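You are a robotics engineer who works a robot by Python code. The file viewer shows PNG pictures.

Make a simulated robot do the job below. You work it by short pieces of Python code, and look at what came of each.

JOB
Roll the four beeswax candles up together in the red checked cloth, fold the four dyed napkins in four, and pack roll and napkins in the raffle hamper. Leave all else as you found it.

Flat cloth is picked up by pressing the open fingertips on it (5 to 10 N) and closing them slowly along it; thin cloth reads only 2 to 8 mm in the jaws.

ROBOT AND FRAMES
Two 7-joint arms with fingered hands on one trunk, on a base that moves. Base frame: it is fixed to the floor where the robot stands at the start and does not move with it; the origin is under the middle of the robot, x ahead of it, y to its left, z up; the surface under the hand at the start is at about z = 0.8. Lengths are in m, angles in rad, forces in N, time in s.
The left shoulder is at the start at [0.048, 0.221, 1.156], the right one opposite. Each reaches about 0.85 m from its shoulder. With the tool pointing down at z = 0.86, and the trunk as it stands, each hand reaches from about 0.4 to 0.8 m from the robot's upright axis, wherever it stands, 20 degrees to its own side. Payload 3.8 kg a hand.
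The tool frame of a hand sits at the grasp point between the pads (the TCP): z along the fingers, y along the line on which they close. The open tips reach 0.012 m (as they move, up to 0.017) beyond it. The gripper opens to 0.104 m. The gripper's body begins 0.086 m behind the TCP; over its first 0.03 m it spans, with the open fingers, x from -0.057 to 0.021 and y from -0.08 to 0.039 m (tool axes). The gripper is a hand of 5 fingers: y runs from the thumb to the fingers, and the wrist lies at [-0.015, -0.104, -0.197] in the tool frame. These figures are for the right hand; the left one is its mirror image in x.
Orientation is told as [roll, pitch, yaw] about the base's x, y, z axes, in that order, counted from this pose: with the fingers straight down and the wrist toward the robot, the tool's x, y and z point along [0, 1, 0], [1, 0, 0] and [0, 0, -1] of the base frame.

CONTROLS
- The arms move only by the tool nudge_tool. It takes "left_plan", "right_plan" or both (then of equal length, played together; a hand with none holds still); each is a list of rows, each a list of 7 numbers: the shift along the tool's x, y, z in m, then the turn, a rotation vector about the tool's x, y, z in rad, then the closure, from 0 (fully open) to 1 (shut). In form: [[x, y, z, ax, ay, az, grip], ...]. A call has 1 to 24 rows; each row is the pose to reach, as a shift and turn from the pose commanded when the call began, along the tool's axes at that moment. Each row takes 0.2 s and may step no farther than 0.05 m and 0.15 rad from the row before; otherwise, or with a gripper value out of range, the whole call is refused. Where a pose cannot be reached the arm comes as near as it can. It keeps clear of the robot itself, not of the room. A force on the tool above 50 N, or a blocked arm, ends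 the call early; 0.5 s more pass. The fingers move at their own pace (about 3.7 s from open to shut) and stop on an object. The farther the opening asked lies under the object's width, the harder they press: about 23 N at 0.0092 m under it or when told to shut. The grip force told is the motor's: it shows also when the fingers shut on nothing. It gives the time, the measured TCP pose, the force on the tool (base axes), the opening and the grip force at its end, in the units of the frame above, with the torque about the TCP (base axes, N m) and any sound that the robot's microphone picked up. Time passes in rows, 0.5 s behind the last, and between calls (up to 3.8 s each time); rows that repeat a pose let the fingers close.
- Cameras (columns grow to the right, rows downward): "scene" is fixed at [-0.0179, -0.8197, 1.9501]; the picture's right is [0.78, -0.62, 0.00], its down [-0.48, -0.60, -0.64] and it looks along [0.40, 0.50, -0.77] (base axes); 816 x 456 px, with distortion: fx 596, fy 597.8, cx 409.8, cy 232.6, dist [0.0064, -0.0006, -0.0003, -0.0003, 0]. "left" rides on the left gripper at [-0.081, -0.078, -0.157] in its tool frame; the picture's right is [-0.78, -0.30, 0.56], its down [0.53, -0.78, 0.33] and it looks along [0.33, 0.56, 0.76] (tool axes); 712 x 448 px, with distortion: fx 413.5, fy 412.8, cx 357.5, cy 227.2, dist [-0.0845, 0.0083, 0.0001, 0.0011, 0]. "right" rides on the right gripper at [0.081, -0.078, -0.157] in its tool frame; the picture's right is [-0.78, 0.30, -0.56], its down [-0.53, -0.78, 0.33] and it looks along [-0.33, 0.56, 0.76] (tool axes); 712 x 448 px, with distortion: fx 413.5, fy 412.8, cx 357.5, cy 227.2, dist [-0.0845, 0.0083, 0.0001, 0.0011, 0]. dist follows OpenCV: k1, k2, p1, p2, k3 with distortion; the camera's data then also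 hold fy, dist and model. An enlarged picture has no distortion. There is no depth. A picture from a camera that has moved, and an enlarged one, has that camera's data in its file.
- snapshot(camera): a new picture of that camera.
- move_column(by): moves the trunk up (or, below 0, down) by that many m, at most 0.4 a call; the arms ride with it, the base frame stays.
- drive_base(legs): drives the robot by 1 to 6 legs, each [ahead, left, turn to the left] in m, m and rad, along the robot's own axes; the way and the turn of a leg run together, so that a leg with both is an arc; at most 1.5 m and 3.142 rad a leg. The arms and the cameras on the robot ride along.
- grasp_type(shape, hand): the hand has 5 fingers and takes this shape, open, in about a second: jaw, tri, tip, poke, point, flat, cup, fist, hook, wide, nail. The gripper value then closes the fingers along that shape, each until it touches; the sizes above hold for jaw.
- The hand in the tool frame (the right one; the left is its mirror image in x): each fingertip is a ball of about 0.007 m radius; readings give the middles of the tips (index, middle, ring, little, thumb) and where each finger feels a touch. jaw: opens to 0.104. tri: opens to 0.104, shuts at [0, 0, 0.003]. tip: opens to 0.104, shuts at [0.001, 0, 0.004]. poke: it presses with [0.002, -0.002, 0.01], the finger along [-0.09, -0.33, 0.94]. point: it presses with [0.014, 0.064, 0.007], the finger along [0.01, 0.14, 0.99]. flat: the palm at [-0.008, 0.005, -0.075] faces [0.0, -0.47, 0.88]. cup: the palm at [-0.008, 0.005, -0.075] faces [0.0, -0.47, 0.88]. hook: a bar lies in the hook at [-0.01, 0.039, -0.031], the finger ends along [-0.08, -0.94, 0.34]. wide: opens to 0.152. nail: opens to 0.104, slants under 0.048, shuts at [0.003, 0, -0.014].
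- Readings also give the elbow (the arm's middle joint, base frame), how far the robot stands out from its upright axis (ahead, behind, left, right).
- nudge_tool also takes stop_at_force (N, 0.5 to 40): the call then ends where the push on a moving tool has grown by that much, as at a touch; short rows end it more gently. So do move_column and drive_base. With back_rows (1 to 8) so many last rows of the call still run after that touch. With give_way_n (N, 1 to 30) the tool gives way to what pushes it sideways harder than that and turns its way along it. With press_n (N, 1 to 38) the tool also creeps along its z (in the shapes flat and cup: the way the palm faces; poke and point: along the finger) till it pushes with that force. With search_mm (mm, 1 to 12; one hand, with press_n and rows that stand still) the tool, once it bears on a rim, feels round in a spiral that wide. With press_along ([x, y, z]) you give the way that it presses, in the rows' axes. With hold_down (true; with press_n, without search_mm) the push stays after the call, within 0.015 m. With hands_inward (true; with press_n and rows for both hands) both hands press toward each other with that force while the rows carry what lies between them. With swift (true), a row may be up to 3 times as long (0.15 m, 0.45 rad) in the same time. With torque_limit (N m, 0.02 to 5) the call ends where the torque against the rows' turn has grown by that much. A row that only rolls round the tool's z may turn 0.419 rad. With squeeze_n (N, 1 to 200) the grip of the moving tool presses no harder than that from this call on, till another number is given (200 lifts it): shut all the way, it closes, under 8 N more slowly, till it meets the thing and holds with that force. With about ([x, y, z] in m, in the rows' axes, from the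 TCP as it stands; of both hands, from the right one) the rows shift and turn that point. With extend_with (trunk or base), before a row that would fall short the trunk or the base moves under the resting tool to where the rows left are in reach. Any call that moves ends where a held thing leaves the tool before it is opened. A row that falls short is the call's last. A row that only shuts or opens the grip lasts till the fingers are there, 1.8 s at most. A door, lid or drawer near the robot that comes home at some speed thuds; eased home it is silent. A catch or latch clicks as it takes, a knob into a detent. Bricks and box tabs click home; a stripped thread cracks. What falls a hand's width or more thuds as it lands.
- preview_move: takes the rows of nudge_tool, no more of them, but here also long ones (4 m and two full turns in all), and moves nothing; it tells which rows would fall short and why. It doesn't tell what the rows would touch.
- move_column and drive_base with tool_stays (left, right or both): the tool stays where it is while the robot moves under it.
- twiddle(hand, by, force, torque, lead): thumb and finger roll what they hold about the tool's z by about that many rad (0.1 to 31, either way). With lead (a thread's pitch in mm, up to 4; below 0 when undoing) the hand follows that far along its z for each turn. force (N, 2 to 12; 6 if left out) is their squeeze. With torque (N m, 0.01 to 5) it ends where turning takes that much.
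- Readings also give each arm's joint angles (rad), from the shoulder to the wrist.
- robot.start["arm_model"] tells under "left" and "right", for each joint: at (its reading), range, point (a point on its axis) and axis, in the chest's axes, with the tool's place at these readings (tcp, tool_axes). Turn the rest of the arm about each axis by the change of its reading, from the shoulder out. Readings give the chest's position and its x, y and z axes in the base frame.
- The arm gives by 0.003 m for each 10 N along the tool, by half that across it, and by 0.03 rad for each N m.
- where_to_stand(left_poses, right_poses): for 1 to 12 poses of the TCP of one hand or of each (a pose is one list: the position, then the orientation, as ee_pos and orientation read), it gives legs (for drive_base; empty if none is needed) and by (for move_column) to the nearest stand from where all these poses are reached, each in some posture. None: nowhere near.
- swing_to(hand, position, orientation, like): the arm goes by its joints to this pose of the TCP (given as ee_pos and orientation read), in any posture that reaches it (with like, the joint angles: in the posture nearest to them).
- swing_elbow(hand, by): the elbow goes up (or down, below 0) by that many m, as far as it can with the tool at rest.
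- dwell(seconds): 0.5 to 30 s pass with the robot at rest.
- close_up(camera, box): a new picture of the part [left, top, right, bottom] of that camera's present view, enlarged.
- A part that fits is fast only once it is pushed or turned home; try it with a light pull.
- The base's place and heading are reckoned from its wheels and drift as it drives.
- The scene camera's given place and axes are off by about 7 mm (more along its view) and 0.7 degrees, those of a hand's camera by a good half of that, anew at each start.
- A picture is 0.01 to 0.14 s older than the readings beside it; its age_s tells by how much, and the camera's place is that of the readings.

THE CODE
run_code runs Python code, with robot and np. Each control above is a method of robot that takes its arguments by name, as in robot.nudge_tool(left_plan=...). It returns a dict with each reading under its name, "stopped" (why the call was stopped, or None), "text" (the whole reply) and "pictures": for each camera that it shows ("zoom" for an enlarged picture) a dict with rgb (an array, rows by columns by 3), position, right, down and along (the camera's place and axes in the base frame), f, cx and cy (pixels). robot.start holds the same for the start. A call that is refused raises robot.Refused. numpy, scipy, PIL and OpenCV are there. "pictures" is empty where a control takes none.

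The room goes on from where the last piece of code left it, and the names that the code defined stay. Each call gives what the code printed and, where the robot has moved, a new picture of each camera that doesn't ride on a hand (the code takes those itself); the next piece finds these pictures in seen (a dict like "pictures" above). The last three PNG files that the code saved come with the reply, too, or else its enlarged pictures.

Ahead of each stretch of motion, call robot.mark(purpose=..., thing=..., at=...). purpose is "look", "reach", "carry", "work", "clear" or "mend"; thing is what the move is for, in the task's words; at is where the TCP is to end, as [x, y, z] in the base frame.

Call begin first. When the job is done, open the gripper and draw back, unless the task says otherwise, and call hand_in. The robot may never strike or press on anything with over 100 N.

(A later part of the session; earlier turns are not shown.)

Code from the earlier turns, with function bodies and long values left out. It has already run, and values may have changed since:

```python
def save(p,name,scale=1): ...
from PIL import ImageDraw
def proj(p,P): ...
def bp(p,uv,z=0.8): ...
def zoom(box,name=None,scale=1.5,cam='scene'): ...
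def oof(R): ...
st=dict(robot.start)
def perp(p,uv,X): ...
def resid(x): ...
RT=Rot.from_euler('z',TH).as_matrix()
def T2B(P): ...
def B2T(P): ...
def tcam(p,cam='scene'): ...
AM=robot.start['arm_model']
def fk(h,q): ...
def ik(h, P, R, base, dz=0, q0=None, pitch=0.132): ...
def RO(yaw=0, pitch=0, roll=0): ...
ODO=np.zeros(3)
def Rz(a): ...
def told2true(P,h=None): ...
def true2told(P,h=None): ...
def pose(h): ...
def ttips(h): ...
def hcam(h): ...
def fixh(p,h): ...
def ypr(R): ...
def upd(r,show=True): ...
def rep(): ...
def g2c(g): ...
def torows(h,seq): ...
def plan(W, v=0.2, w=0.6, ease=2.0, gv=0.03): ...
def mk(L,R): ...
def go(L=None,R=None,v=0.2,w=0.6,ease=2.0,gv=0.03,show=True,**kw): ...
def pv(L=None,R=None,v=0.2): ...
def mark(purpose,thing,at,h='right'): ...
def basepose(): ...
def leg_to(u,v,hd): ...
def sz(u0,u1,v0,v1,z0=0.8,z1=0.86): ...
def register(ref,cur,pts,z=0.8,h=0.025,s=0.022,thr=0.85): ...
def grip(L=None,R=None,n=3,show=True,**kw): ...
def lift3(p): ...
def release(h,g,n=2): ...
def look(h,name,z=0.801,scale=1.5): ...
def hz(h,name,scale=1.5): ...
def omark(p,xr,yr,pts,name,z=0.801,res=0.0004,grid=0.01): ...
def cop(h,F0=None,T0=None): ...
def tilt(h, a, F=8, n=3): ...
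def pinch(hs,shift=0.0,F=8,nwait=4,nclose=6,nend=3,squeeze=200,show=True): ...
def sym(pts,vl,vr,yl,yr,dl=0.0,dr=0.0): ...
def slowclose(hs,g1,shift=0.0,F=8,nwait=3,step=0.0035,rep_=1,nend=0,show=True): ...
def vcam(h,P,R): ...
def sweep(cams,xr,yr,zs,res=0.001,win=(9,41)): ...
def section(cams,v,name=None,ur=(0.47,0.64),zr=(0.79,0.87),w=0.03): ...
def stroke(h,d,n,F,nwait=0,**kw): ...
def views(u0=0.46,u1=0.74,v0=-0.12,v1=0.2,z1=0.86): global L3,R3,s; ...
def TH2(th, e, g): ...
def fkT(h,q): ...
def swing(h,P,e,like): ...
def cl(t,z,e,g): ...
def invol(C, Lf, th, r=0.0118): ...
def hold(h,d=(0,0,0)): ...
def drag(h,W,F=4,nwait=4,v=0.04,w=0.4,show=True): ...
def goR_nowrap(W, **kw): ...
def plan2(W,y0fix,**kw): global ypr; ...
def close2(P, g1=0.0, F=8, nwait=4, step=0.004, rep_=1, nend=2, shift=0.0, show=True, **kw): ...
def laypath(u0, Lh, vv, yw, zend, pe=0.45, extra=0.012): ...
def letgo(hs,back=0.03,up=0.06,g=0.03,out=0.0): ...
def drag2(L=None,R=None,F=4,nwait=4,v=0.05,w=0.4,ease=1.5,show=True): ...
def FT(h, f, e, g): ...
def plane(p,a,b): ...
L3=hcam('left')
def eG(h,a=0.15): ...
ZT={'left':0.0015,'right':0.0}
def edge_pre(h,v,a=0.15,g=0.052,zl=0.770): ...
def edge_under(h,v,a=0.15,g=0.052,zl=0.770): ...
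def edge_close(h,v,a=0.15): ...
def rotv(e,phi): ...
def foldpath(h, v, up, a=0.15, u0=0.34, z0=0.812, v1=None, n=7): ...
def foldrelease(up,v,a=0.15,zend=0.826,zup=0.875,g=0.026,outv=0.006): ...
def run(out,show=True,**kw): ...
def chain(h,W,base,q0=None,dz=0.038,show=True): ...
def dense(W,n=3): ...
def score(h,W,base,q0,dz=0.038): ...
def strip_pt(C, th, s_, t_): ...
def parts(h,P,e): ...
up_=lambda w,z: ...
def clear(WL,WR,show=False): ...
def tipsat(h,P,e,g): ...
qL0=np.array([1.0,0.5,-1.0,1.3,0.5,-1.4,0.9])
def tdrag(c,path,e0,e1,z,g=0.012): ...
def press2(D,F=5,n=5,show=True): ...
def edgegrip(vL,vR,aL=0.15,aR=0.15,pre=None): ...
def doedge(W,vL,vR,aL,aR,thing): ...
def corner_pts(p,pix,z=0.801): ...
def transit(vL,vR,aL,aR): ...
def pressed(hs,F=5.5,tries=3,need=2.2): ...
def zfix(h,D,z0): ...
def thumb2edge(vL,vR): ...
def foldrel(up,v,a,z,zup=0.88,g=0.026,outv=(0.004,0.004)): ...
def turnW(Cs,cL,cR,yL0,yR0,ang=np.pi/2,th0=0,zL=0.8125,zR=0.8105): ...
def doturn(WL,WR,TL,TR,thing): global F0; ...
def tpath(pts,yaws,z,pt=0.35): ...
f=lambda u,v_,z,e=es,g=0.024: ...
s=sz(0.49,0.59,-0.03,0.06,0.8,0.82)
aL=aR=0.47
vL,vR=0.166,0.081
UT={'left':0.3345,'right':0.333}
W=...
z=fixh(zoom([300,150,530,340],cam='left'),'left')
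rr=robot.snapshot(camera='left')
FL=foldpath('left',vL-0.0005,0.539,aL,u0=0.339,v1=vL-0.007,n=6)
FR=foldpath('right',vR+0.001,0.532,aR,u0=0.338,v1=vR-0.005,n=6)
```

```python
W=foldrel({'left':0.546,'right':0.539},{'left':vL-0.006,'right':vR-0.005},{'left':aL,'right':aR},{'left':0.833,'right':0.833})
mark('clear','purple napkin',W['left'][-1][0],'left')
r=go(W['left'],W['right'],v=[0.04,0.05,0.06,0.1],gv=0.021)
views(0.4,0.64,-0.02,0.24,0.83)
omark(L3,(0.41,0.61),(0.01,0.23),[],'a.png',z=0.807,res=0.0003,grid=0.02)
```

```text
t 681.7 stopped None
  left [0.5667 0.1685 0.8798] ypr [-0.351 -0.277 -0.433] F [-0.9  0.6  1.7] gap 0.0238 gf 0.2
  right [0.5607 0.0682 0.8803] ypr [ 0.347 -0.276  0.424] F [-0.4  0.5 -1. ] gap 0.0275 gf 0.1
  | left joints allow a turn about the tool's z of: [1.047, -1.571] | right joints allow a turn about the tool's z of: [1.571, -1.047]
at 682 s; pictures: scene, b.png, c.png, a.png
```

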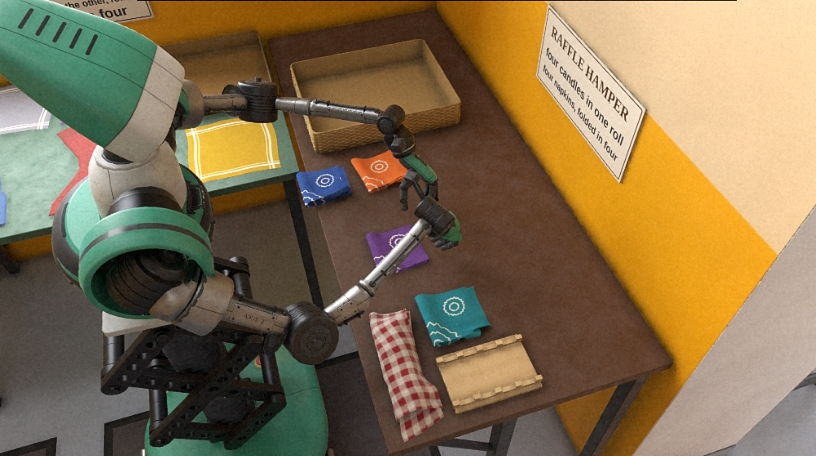

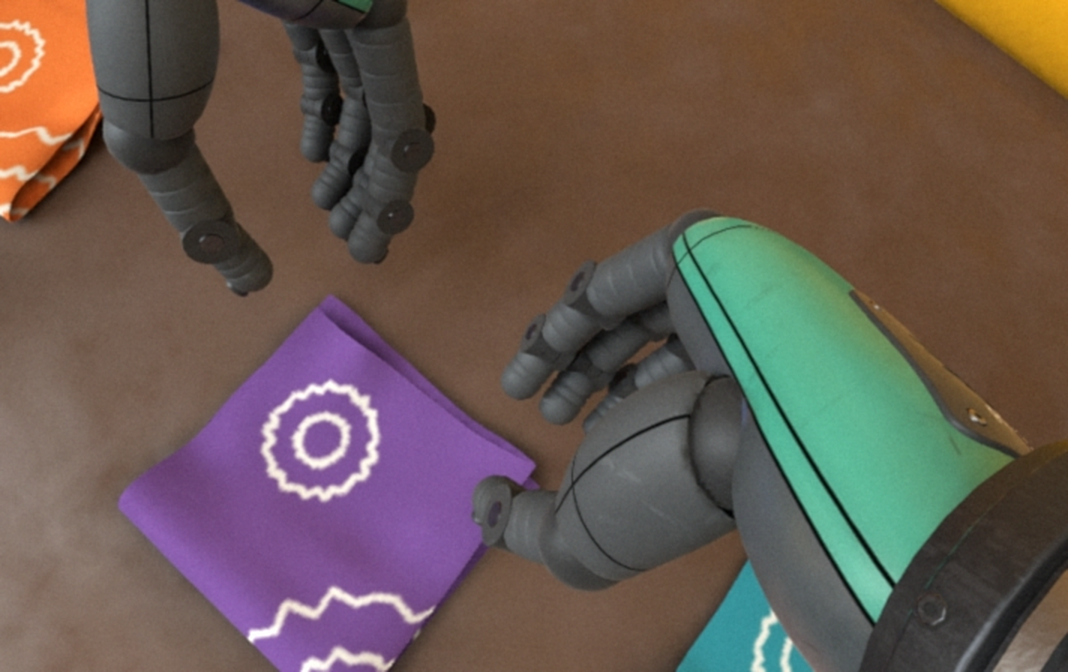

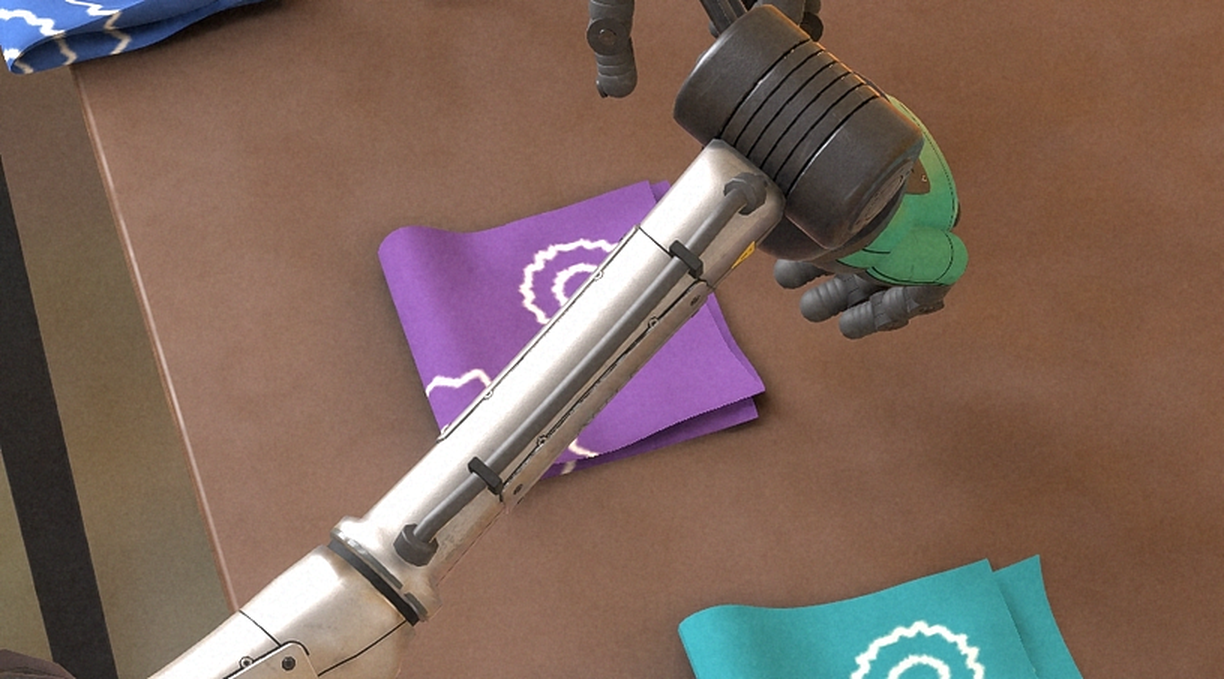

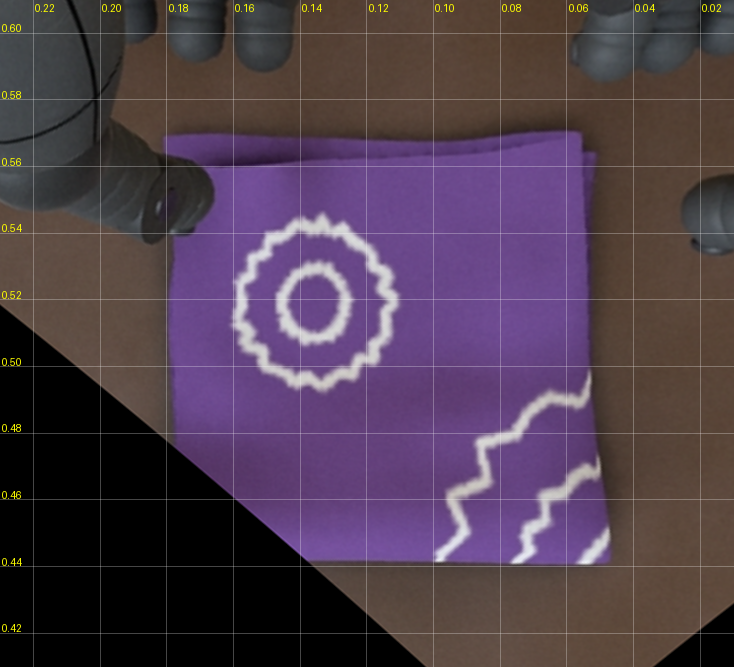

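```python
import inspect
rep()
```

```text
t 681.7 stopped None
  left [0.5667 0.1685 0.8798] ypr [-0.351 -0.277 -0.433] F [-0.9  0.6  1.7] gap 0.0238 gf 0.2
  right [0.5607 0.0682 0.8803] ypr [ 0.347 -0.276  0.424] F [-0.4  0.5 -1. ] gap 0.0275 gf 0.1
  | left joints allow a turn about the tool's z of: [1.047, -1.571] | right joints allow a turn about the tool's z of: [1.571, -1.047]
at 682 s; pictures: none, as the robot has not moved
```

```python
print(ZT,UT)
S0=robot.snapshot(camera='scene')['pictures']['scene']
from PIL import Image
Image.fromarray(S0['rgb']).resize((1632,912),Image.LANCZOS).save('a.png')
s=sz(0.3,0.85,0.45,0.9,0.8,0.95);save(s,'b.png',1.5)
s2=sz(0.3,0.7,-0.36,0.48,0.8,0.86);save(s2,'c.png',1.5)
```

```text
{'left': 0.0015, 'right': 0.0} {'left': 0.3345, 'right': 0.333}
at 682 s; pictures: a.png, b.png, c.png
```

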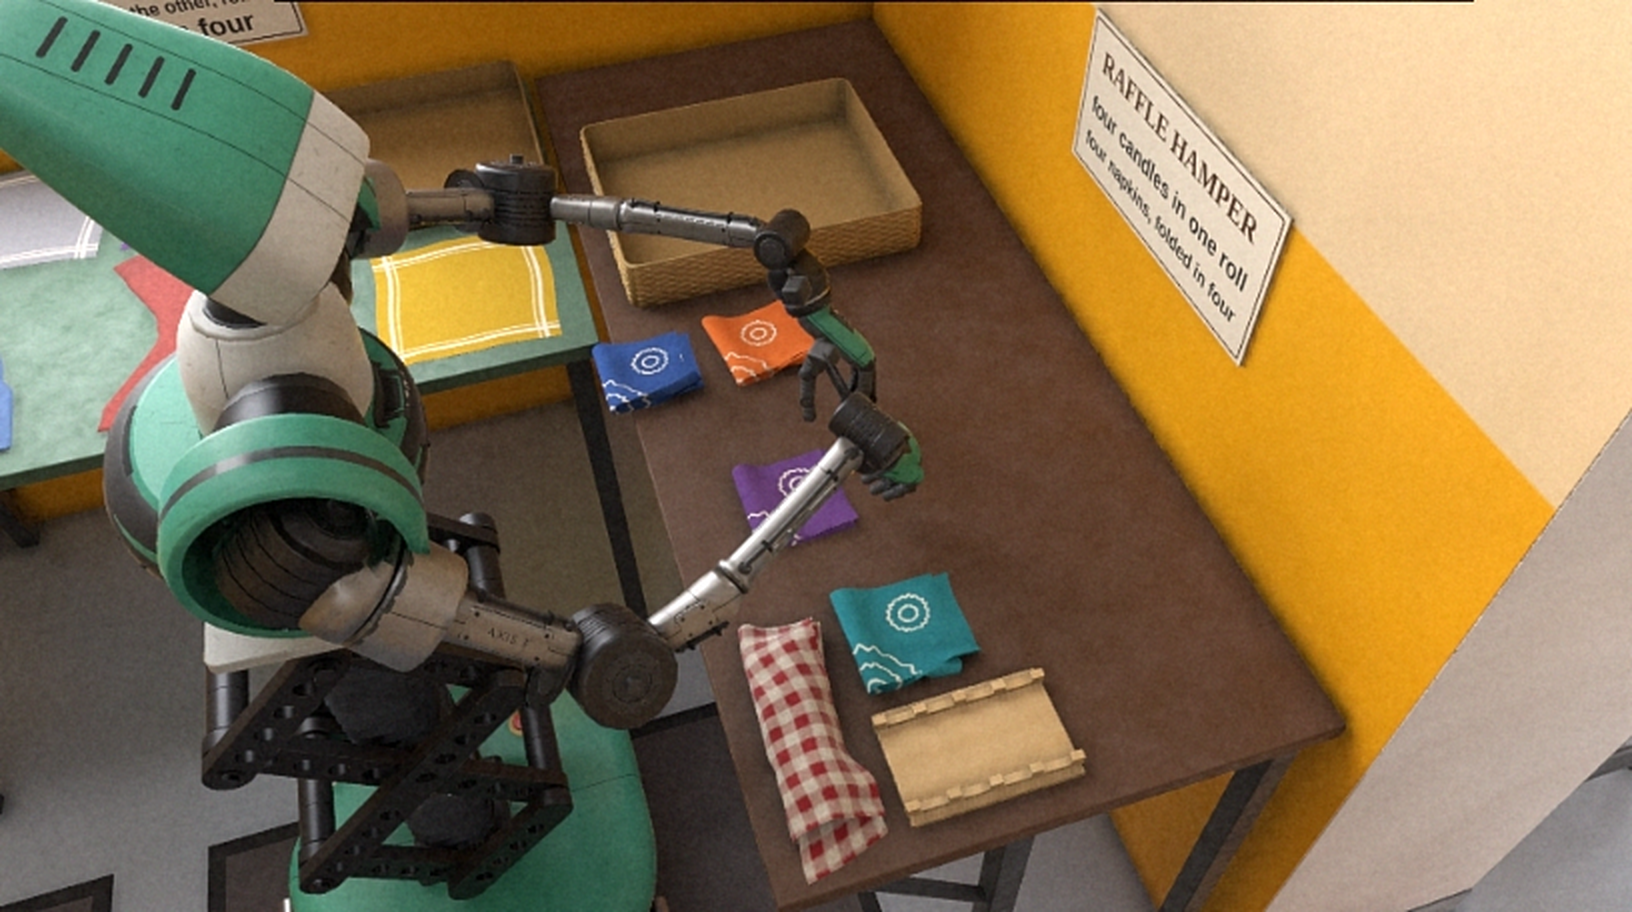

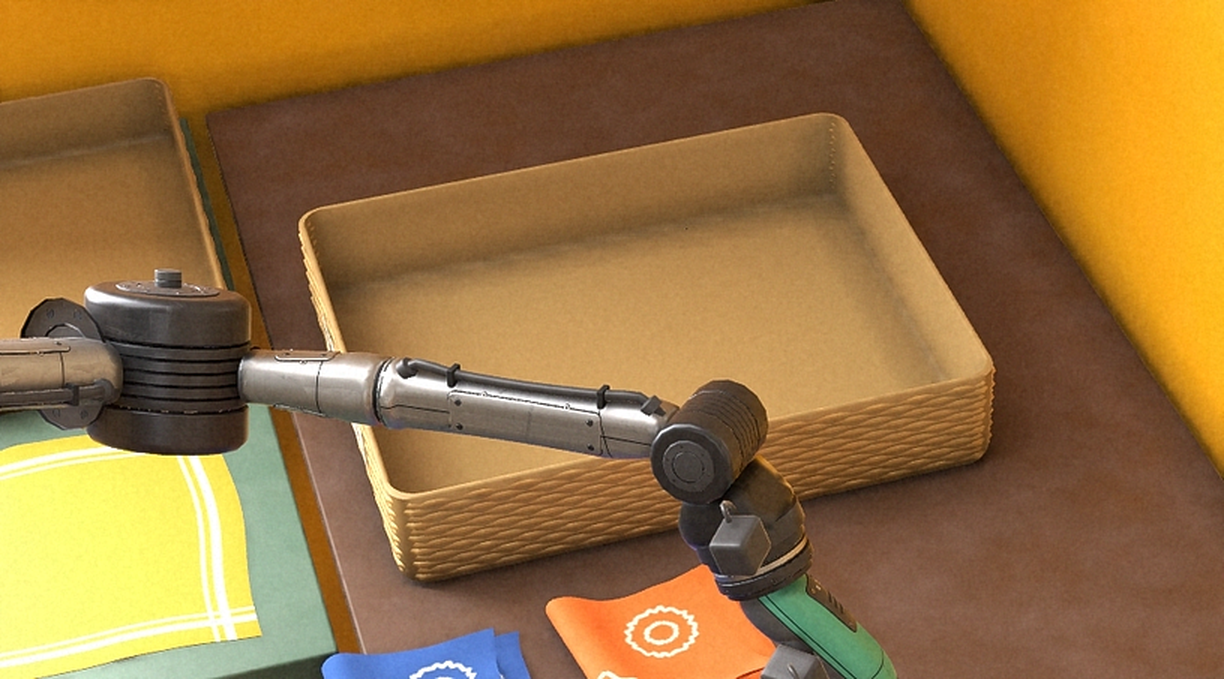

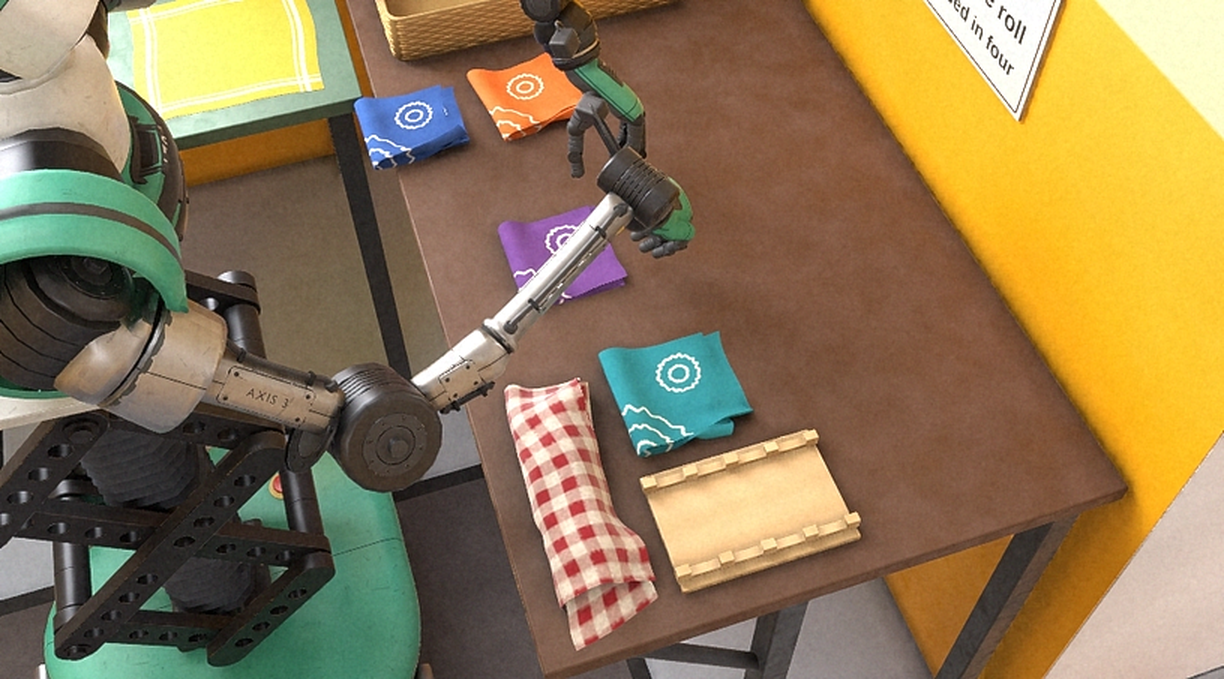

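```python
for k in st:
    if any(x in k for x in('trunk','stands','chest','joint_','robot x')): print(k,st[k])
print({k:robot.start[k] for k in robot.start if 'chest' in k or 'trunk' in k})
print(np.round(np.array(AM['left']['range']),2))
sr=sz(0.35,0.52,-0.37,-0.02,0.8,0.85)
omark(sr,(0.33,0.53),(-0.38,0.0),[(0.416,-0.19)],'a.png',z=0.82,res=0.0003)
# hamper rim corners
px=[(300,215),(838,112),(996,365),(392,497)]
for p_ in px:
    print([np.round(bp(s,np.array(p_)/1.5,z),3) for z in(0.875,0.88,0.885)])
for p_ in [(410,583),(990,455),(832,195)]:
    print(np.round(bp(s,np.array(p_)/1.5,0.80),3),np.round(bp(s,np.array(p_)/1.5,0.806),3))
omark(s,(0.35,0.87),(0.48,0.92),[],'b.png',z=0.88,res=0.0005,grid=0.02)
save(sr,'c.png',1.5)
```

```text
trunk travel left (down, up) [-0.271, 0.185]
robot x, y, heading [0.0401, 0.0949, -0.345]
stands out [0.64, 0.34, 0.42, 0.36]
chest position [0.0359, 0.0955, 1.2044]
chest axes [[0.9368, -0.3376, -0.092], [0.339, 0.9408, 0.0], [0.0865, -0.0311, 0.9958]]
{'trunk travel left (down, up)': [-0.233, 0.223], 'chest position': [0.0084, -0.0001, 1.1656], 'chest axes': [[0.9913, 0.0, -0.1317], [0.0, 1.0, 0.0001], [0.1317, -0.0001, 0.9913]]}
[[-1.15  2.97]
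 [-0.4   2.57]
 [-2.57  2.57]
 [ 0.03  2.51]
 [-2.86  2.86]
 [-2.01  2.01]
 [-3.    3.  ]]
[array([0.392, 0.87 , 0.875]), array([0.391, 0.862, 0.88 ]), array([0.391, 0.855, 0.885])]
[array([0.825, 0.872, 0.875]), array([0.822, 0.865, 0.88 ]), array([0.82 , 0.857, 0.885])]
[array([0.829, 0.529, 0.875]), array([0.826, 0.523, 0.88 ]), array([0.824, 0.517, 0.885])]
[array([0.392, 0.525, 0.875]), array([0.392, 0.519, 0.88 ]), array([0.391, 0.513, 0.885])]
[0.394 0.521 0.8  ] [0.393 0.514 0.806]
[0.826 0.522 0.8  ] [0.823 0.515 0.806]
[0.82  0.872 0.8  ] [0.817 0.863 0.806]
at 682 s; pictures: a.png, b.png, c.png
```

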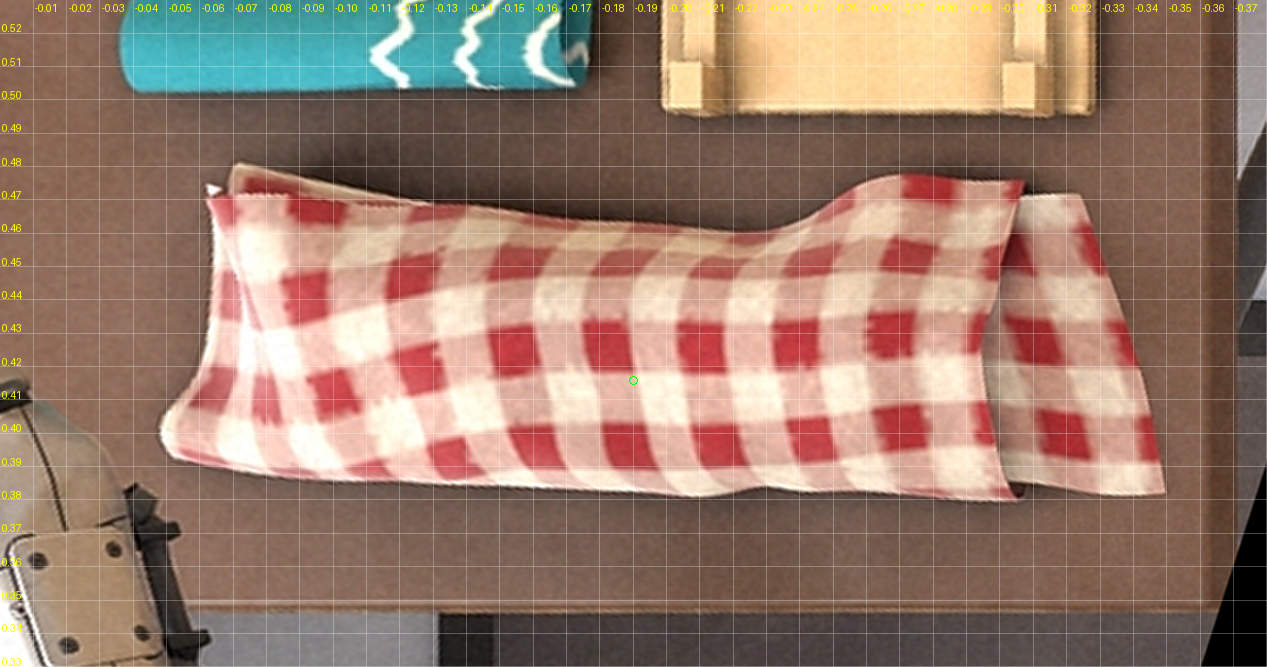

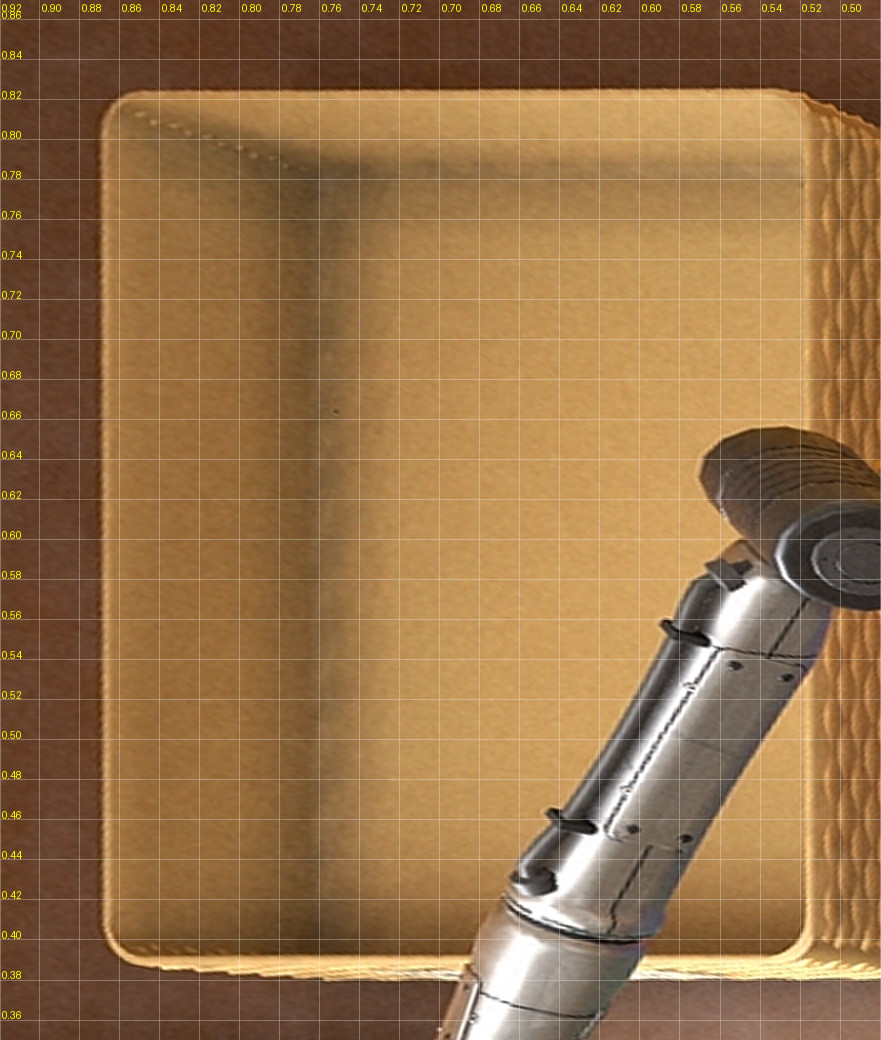

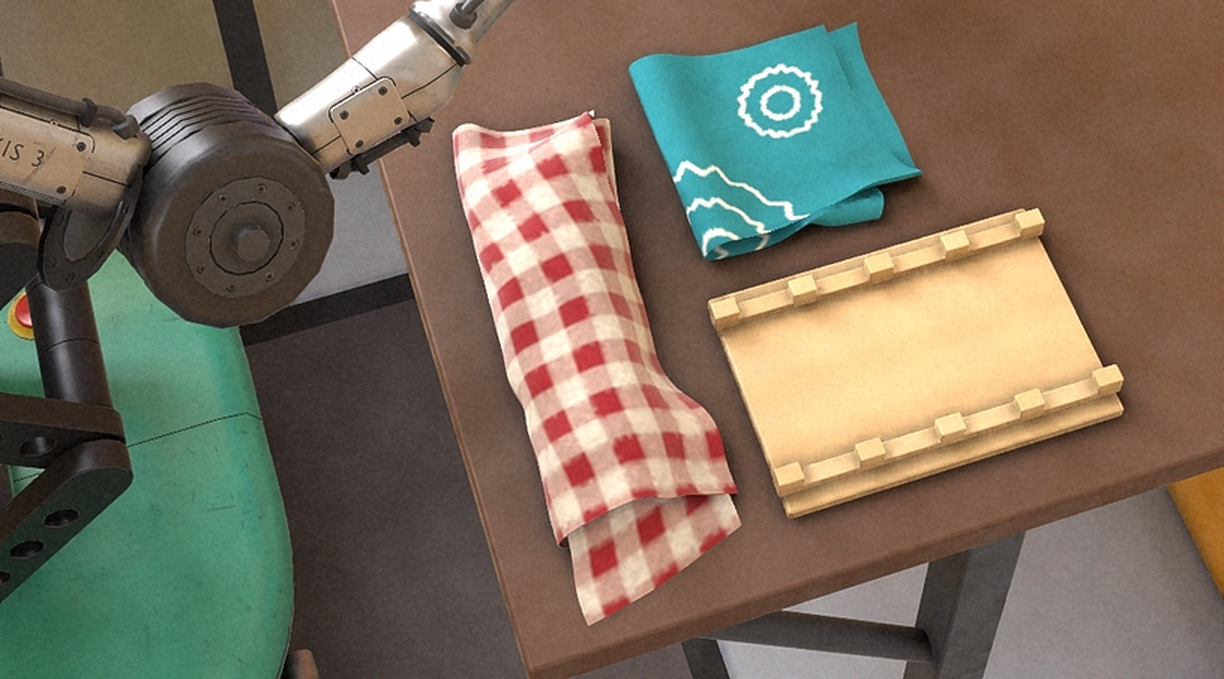

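```python
print([k for k in st])
qL=np.array(st['left_joint_angles']) if 'left_joint_angles' in st else None
print(qL)
Wr=[((0.416,-0.19,0.92),(0,0,0),0.095),((0.416,-0.19,0.816),(0,0,0),0.095)]
for b in [(0.003,0.103,0),(0.003,0.103,-0.4),(0.02,0.0,0),(0.02,-0.02,-0.2),(0.02,0.03,-0.3),(0.02,-0.1,0)]:
    print(b,score('left',Wr,b,qL0)); chain('left',Wr[1:],b,qL0)
def wts(W,h='left'):
    ps=[]
    for P,e,g in W:
        R=RT@Rz(-ODO[2])@RO(*np.r_[e,0,0][:3]);ps.append([float(x) for x in true2told(P,h)]+[float(x) for x in oof(R)])
    return robot.where_to_stand(**{h+'_poses':ps})['text']
print(wts(Wr))
print(wts([((0.79,0.775,0.93),(0,0.5,0),0),((0.68,0.775,0.825),(0,0.5,0),0)]))
print(wts([((0.79,0.61,0.93),(0,0.5,0),0),((0.68,0.61,0.825),(0,0.5,0),0)]))
```

```text
['stopped', 'text', 't', 'left_ee_pos', 'left_orientation', 'left_ft_force', 'left_torque', 'left_finger_gap', 'left_gripper_force', 'left_shape', 'left_fingertips', 'left_joint angles', 'left_elbow', 'right_ee_pos', 'right_orientation', 'right_ft_force', 'right_torque', 'right_finger_gap', 'right_gripper_force', 'right_shape', 'right_fingertips', 'right_joint angles', 'right_elbow', 'trunk travel left (down, up)', 'robot x, y, heading', 'stands out', 'chest position', 'chest axes', 'pictures', 'arm_model', "left joints allow a turn about the tool's z of", "right joints allow a turn about the tool's z of", 'right_touch', 'left_mean force', 'right_mean force', 'stopped in row 5 (right hand)', 'stopped in row 4 (right hand)', 'stopped in row 3 (right hand)', 'left_touch', 'stopped in row 6 (right hand)', 'stopped in row 10 (right hand)', 'stopped in row 19 (left hand)', 'right hand out of reach, approached as far as the arm can', 'left hand out of reach, approached as far as the arm can']
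None
(0.003, 0.103, 0) err 0.029 min|q6| 1.40 margin 0.03(j2) elbow z 1.04-1.12 qend [ 1.1 -0.4 -1.6  1.1  0.3 -1.4  1.6]
[ 0.416 -0.19   0.816] [ 1.09 -0.37 -1.57  1.12  0.31 -1.4   1.56] err 0.019 0.100 elbow [0.26 0.19 1.04]
(0.003, 0.103, -0.4) err 0.000 min|q6| 1.68 margin 0.12(j6) elbow z 1.02-1.05 qend [ 1.  -0.1 -1.3  1.3  0.2 -1.7  1.6]
[ 0.416 -0.19   0.816] [ 1.04 -0.06 -1.36  1.31  0.23 -1.67  1.65] err 0.000 0.000 elbow [0.33 0.15 1.02]
(0.02, 0.0, 0) err 0.000 min|q6| 1.63 margin 0.16(j6) elbow z 1.00-1.03 qend [ 0.9 -0.1 -1.5  1.5  0.1 -1.6  1.5]
[ 0.416 -0.19   0.816] [ 0.86 -0.15 -1.39  1.48  0.05 -1.64  1.4 ] err 0.000 0.000 elbow [0.26 0.15 0.98]
(0.02, -0.02, -0.2) err 0.000 min|q6| 1.71 margin 0.08(j6) elbow z 1.01-1.04 qend [ 1.   0.1 -1.5  1.7  0.2 -1.7  1.6]
[ 0.416 -0.19   0.816] [ 0.98  0.14 -1.45  1.71  0.21 -1.72  1.62] err 0.000 0.000 elbow [0.33 0.15 1.  ]
(0.02, 0.03, -0.3) err 0.000 min|q6| 1.73 margin 0.07(j6) elbow z 1.01-1.04 qend [ 1.   0.1 -1.4  1.6  0.2 -1.7  1.7]
[ 0.416 -0.19   0.816] [ 0.89  0.05 -1.33  1.59  0.1  -1.75  1.56] err 0.000 0.000 elbow [0.33 0.15 0.99]
(0.02, -0.1, 0) err 0.000 min|q6| 1.66 margin 0.11(j6) elbow z 0.98-1.00 qend [ 0.9  0.2 -1.4  1.8  0.1 -1.7  1.4]
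[ 0.416 -0.19   0.816] [ 0.79  0.18 -1.34  1.84  0.05 -1.67  1.34] err 0.000 0.000 elbow [0.25 0.15 0.97]
legs: [[0.0, -0.15, 0.0]]
by: 0.0
legs: [[0.225, 0.075, 0.0]]
by: -0.1
legs: [[0.15, 0.075, 0.0]]
by: 0.0
at 682 s; pictures: scene
```

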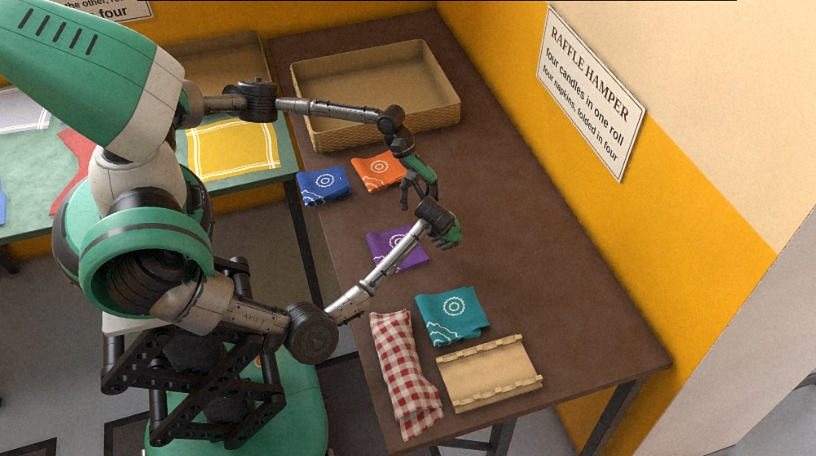

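```python
mark('reach','roll of candles',(0.567,0.005,0.88),'left')
upd(robot.drive_base(legs=[leg_to(0.003,-0.06,0.0)]))
print(basepose())
WL=[((0.50,-0.06,0.915),(-0.2,-0.15,-0.2),0.06),((0.42,-0.19,0.895),(0,0,0),0.095)]
WR=[((0.52,-0.29,0.94),(0.2,-0.1,0.15),0.03),((0.45,-0.46,0.96),(0.0,0.1,0),0.03)]
print(clear(WL,WR));pv(WL,WR)
```

```text
t 683.6 stopped None
  left [ 0.5669 -0.0009  0.8799] ypr [-0.36  -0.279 -0.433] F [-0.9  0.6  1.8] gap 0.0238 gf 0.1
  right [ 0.5597 -0.1018  0.8797] ypr [ 0.341 -0.277  0.429] F [-0.7  0.5 -0.5] gap 0.0275 gf 0.1
[-0.0021 -0.0614 -0.0022]
0.11
13 rows; every row is in reach
left fingertips at the last pose, as now bent (base frame): [[0.35, -0.334, 0.892], [0.356, -0.318, 0.892], [0.362, -0.302, 0.895], [0.369, -0.289, 0.907], [0.313, -0.314, 0.893]]
right fingertips at the last pose, as now bent (base frame): [[0.286, -0.588, 0.956], [0.28, -0.604, 0.956], [0.274, -0.62, 0.96], [0.27, -0.634, 0.972], [0.245, -0.581, 0.953]]
at 684 s; pictures: scene
```

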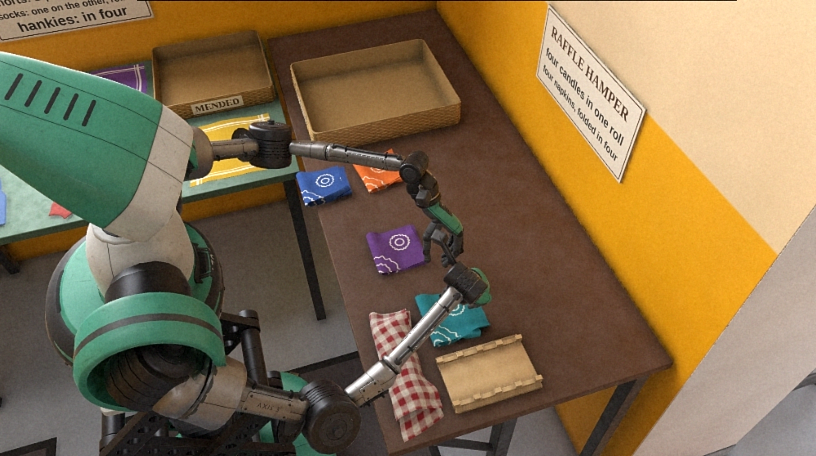

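```python
mark('reach','roll of candles',(0.416,-0.19,0.816),'left')
go(WL,WR,v=0.18)
L3=hcam('left');save(L3,'a.png',1.5)
s=sz(0.33,0.55,-0.37,-0.02,0.8,0.92)
T=ttips('left');print(T)
im=Image.fromarray(s['rgb'].astype(np.uint8));d=ImageDraw.Draw(im)
for q in proj(s,np.array(T)): d.ellipse([q[0]-3,q[1]-3,q[0]+3,q[1]+3],outline=(0,255,0))
im.resize((int(im.width*1.5),int(im.height*1.5)),Image.LANCZOS).save('c.png')
omark(L3,(0.33,0.53),(-0.33,-0.02),[(0.416,-0.19)],'b.png',z=0.825,res=0.0003)
```

```text
t 686.8 stopped None
  left [ 0.4203 -0.1895  0.8952] ypr [0.006 0.002 0.   ] F [-0.7  0.9  1.8] gap 0.0948 gf 0.2
  right [ 0.4501 -0.459   0.96  ] ypr [ 0.004  0.098 -0.002] F [-0.2  0.2 -0.2] gap 0.0318 gf 0.0
  | left joints allow a turn about the tool's z of: [3.142, -1.396] | right joints allow a turn about the tool's z of: [1.222, -3.316]
[[ 0.4762 -0.1949  0.8909]
 [ 0.4757 -0.1785  0.8911]
 [ 0.4756 -0.1617  0.8954]
 [ 0.4743 -0.1463  0.913 ]
 [ 0.3647 -0.1894  0.8917]]
at 687 s; pictures: scene, a.png, c.png, b.png
```

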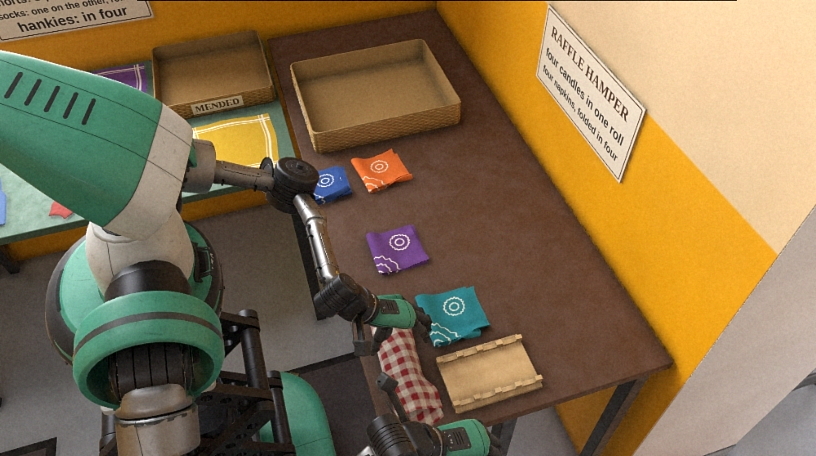

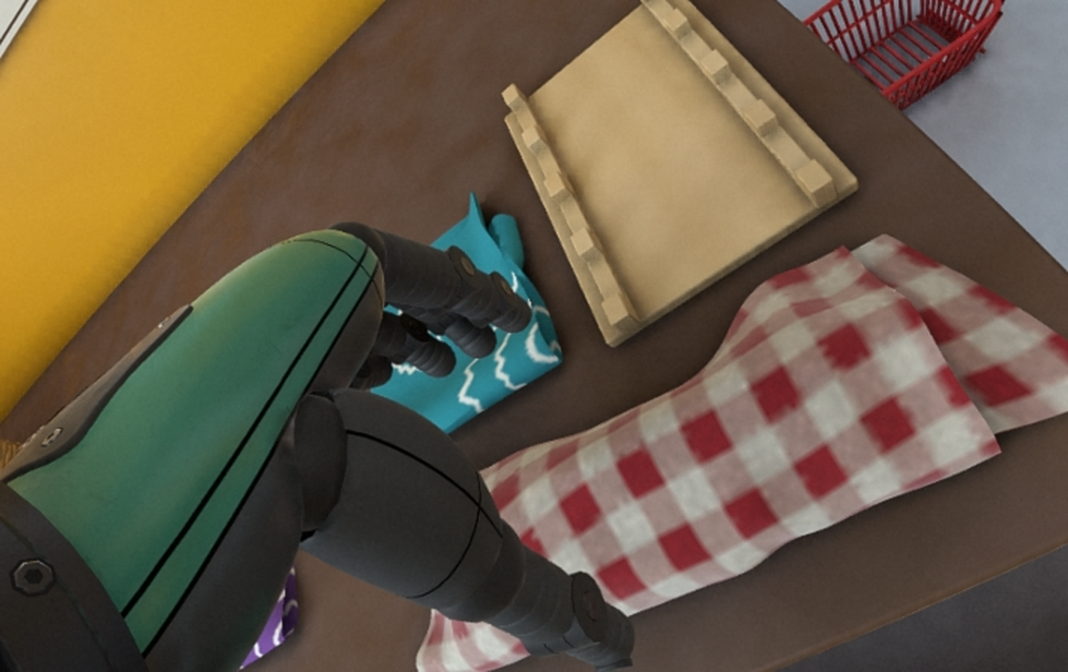

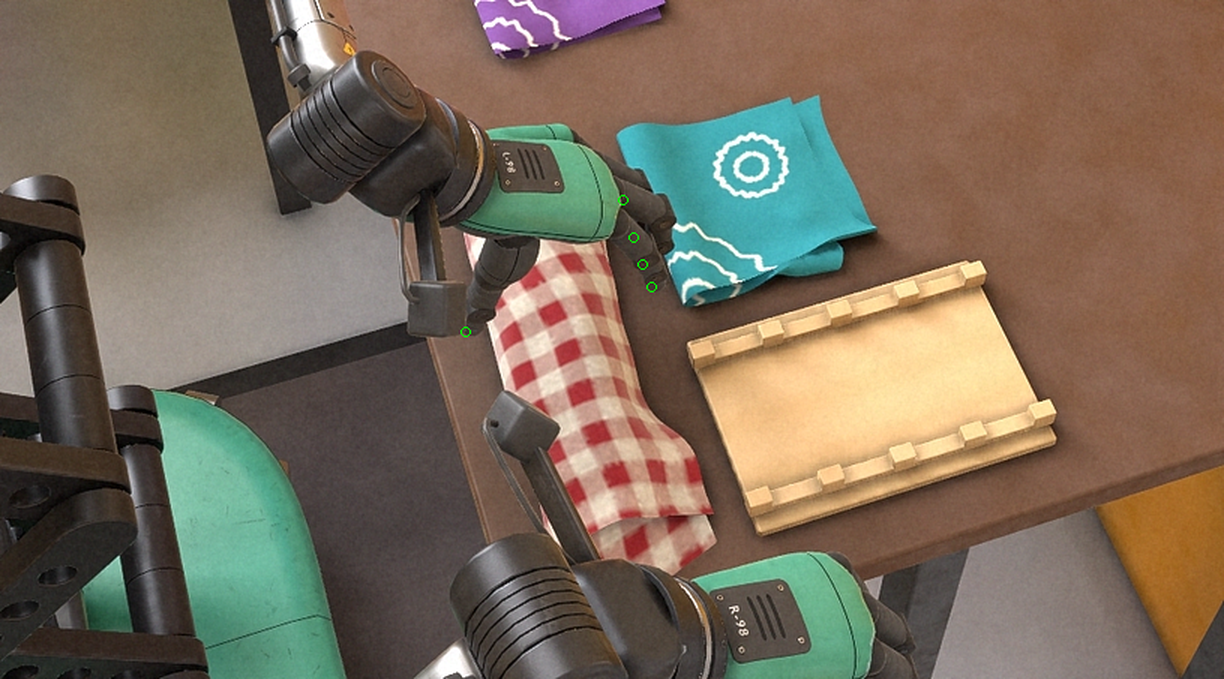

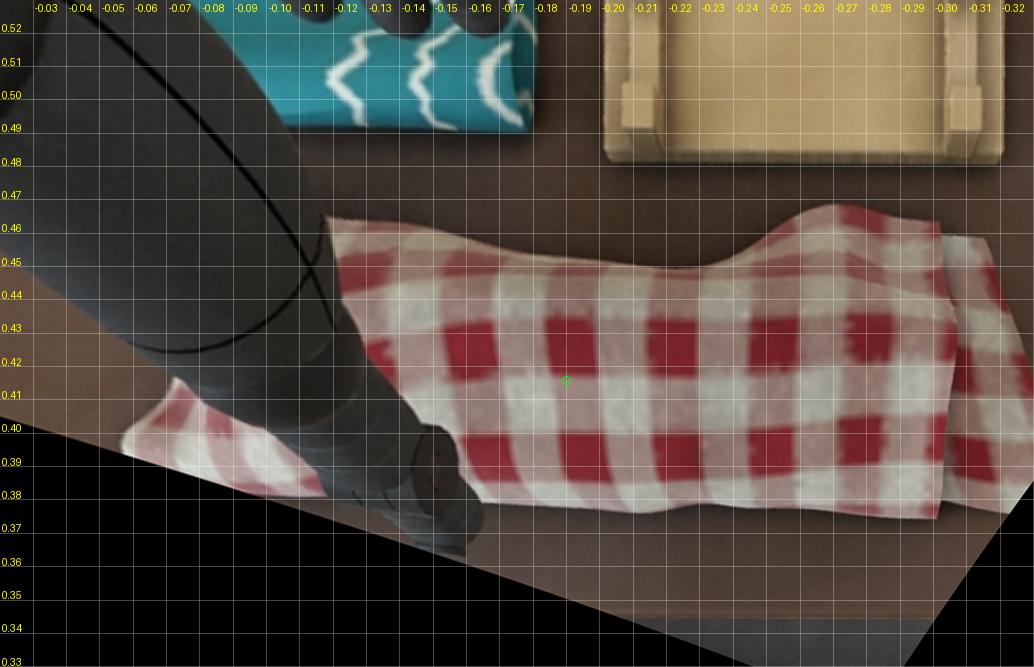

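```python
mark('reach','roll of candles',(0.416,-0.193,0.815),'left')
go([((0.4165,-0.193,0.85),(0,0,0),0.095),((0.416,-0.193,0.815),(0,0,0),0.095)],v=0.08)
if not st['stopped']:
    grip(L=0.05,n=2,squeeze_n=9)
print(st.get('left_touch'))
print(ttips('left'))
L3=hcam('left');save(L3,'a.png',1.5)
s=sz(0.33,0.55,-0.37,-0.02,0.8,0.88);save(s,'c.png',1.5)
```

```text
t 688.7 stopped None
  left [ 0.4157 -0.1929  0.815 ] ypr [-0.005 -0.     0.   ] F [-0.7  0.9  1.8] gap 0.0948 gf 0.0
  right [ 0.4501 -0.459   0.9602] ypr [ 0.004  0.098 -0.002] F [-0.2 -0.1 -0.1] gap 0.0318 gf 0.0
  | left joints allow a turn about the tool's z of: [2.967, -1.222]
t 690.4 stopped None
  left [ 0.4156 -0.1927  0.8155] ypr [-0.007 -0.     0.   ] F [-0.9  1.2  2.3] gap 0.0633 gf 9.1
  right [ 0.45   -0.459   0.9602] ypr [ 0.004  0.098 -0.002] F [-0.2  0.  -0.6] gap 0.0318 gf 0.0
  | left_mean force: [0.06, 1.11, 2.02] | left_touch: [-, -, -, -, [-0.0012, -0.0347, 0.0026]] | right_mean force: [-0.22, -0.02, -0.38] | left joints allow a turn about the tool's z of: [2.967, -1.222]
[None, None, None, None, [-0.0012, -0.0347, 0.0026]]
[[ 0.4515 -0.1993  0.8116]
 [ 0.451  -0.1822  0.8118]
 [ 0.4513 -0.164   0.8159]
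 [ 0.4503 -0.1514  0.8271]
 [ 0.3733 -0.193   0.8127]]
at 690 s; pictures: scene, a.png, c.png
```

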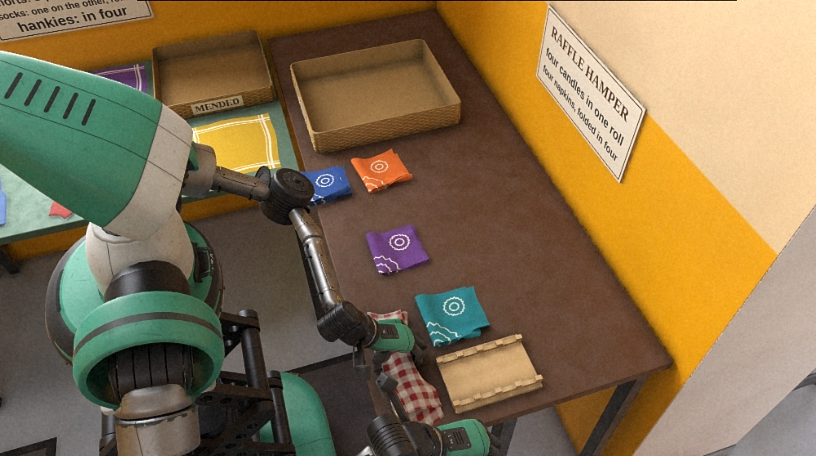

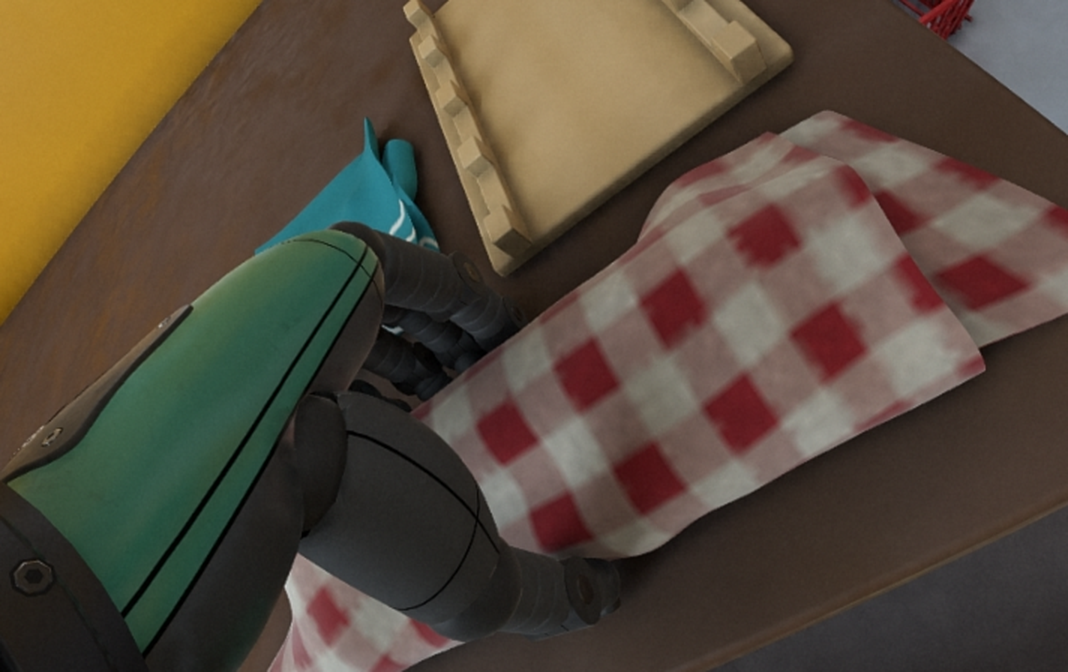

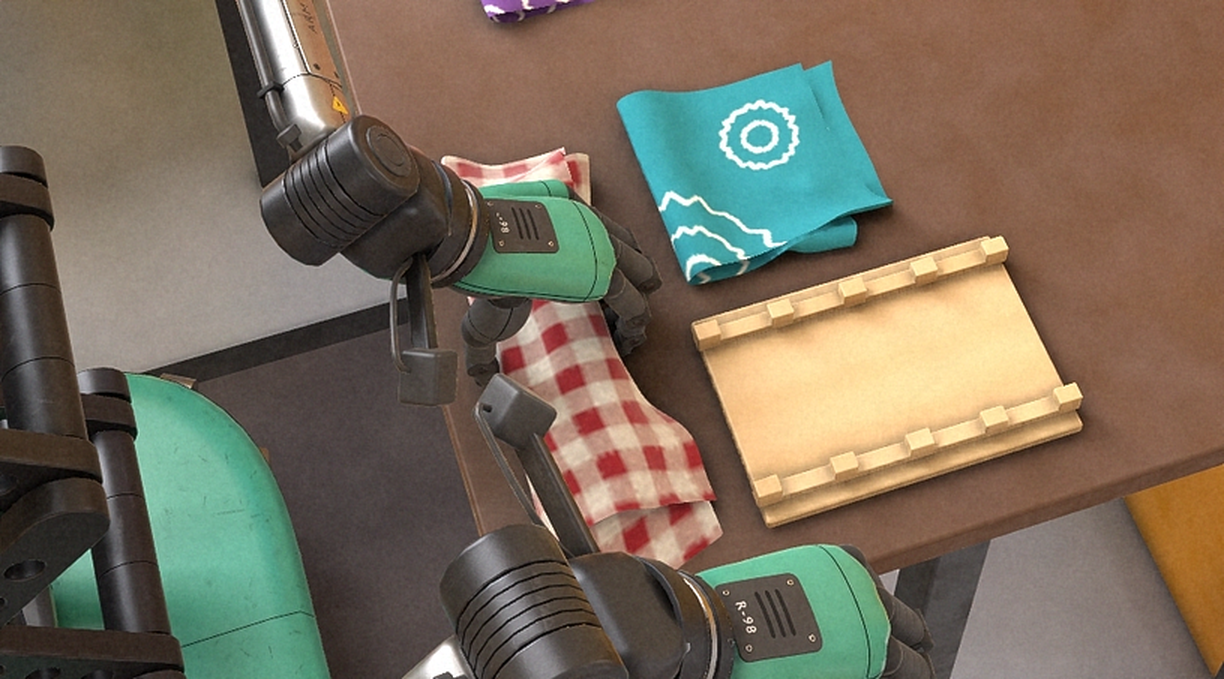

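```python
mark('carry','roll of candles',(0.418,-0.19,0.865),'left')
go([((0.416,-0.193,0.83),None,None),((0.418,-0.19,0.865),None,None)],v=0.05)
print(st.get('left_touch'))
print(ttips('left'))
L3=hcam('left');save(L3,'a.png',1.5)
s=sz(0.33,0.55,-0.37,-0.02,0.8,0.92);save(s,'c.png',1.5)
R3=hcam('right');save(R3,'b.png',1.5)
```

```text
t 691.8 stopped stopped in row 6 (left hand): the held thing left the tool; the commanded pose is now the measured one
  left [ 0.418  -0.1896  0.8626] ypr [-0.005  0.002  0.   ] F [-0.8  1.   1.7] gap 0.0485 gf 0.1
  right [ 0.4501 -0.4591  0.9602] ypr [ 0.004  0.098 -0.002] F [-0.2 -0.2 -0.5] gap 0.0318 gf 0.1
  | left joints allow a turn about the tool's z of: [3.142, -1.396] | stopped in row 6 (left hand): the held thing left the tool; the commanded pose is now the measured one
[None, None, None, None, [-0.0012, -0.0347, 0.0026]]
[[ 0.4497 -0.1964  0.859 ]
 [ 0.4498 -0.1789  0.8575]
 [ 0.4508 -0.1611  0.8618]
 [ 0.4526 -0.1483  0.8743]
 [ 0.3862 -0.1895  0.8596]]
at 692 s; pictures: scene, a.png, c.png, b.png
```

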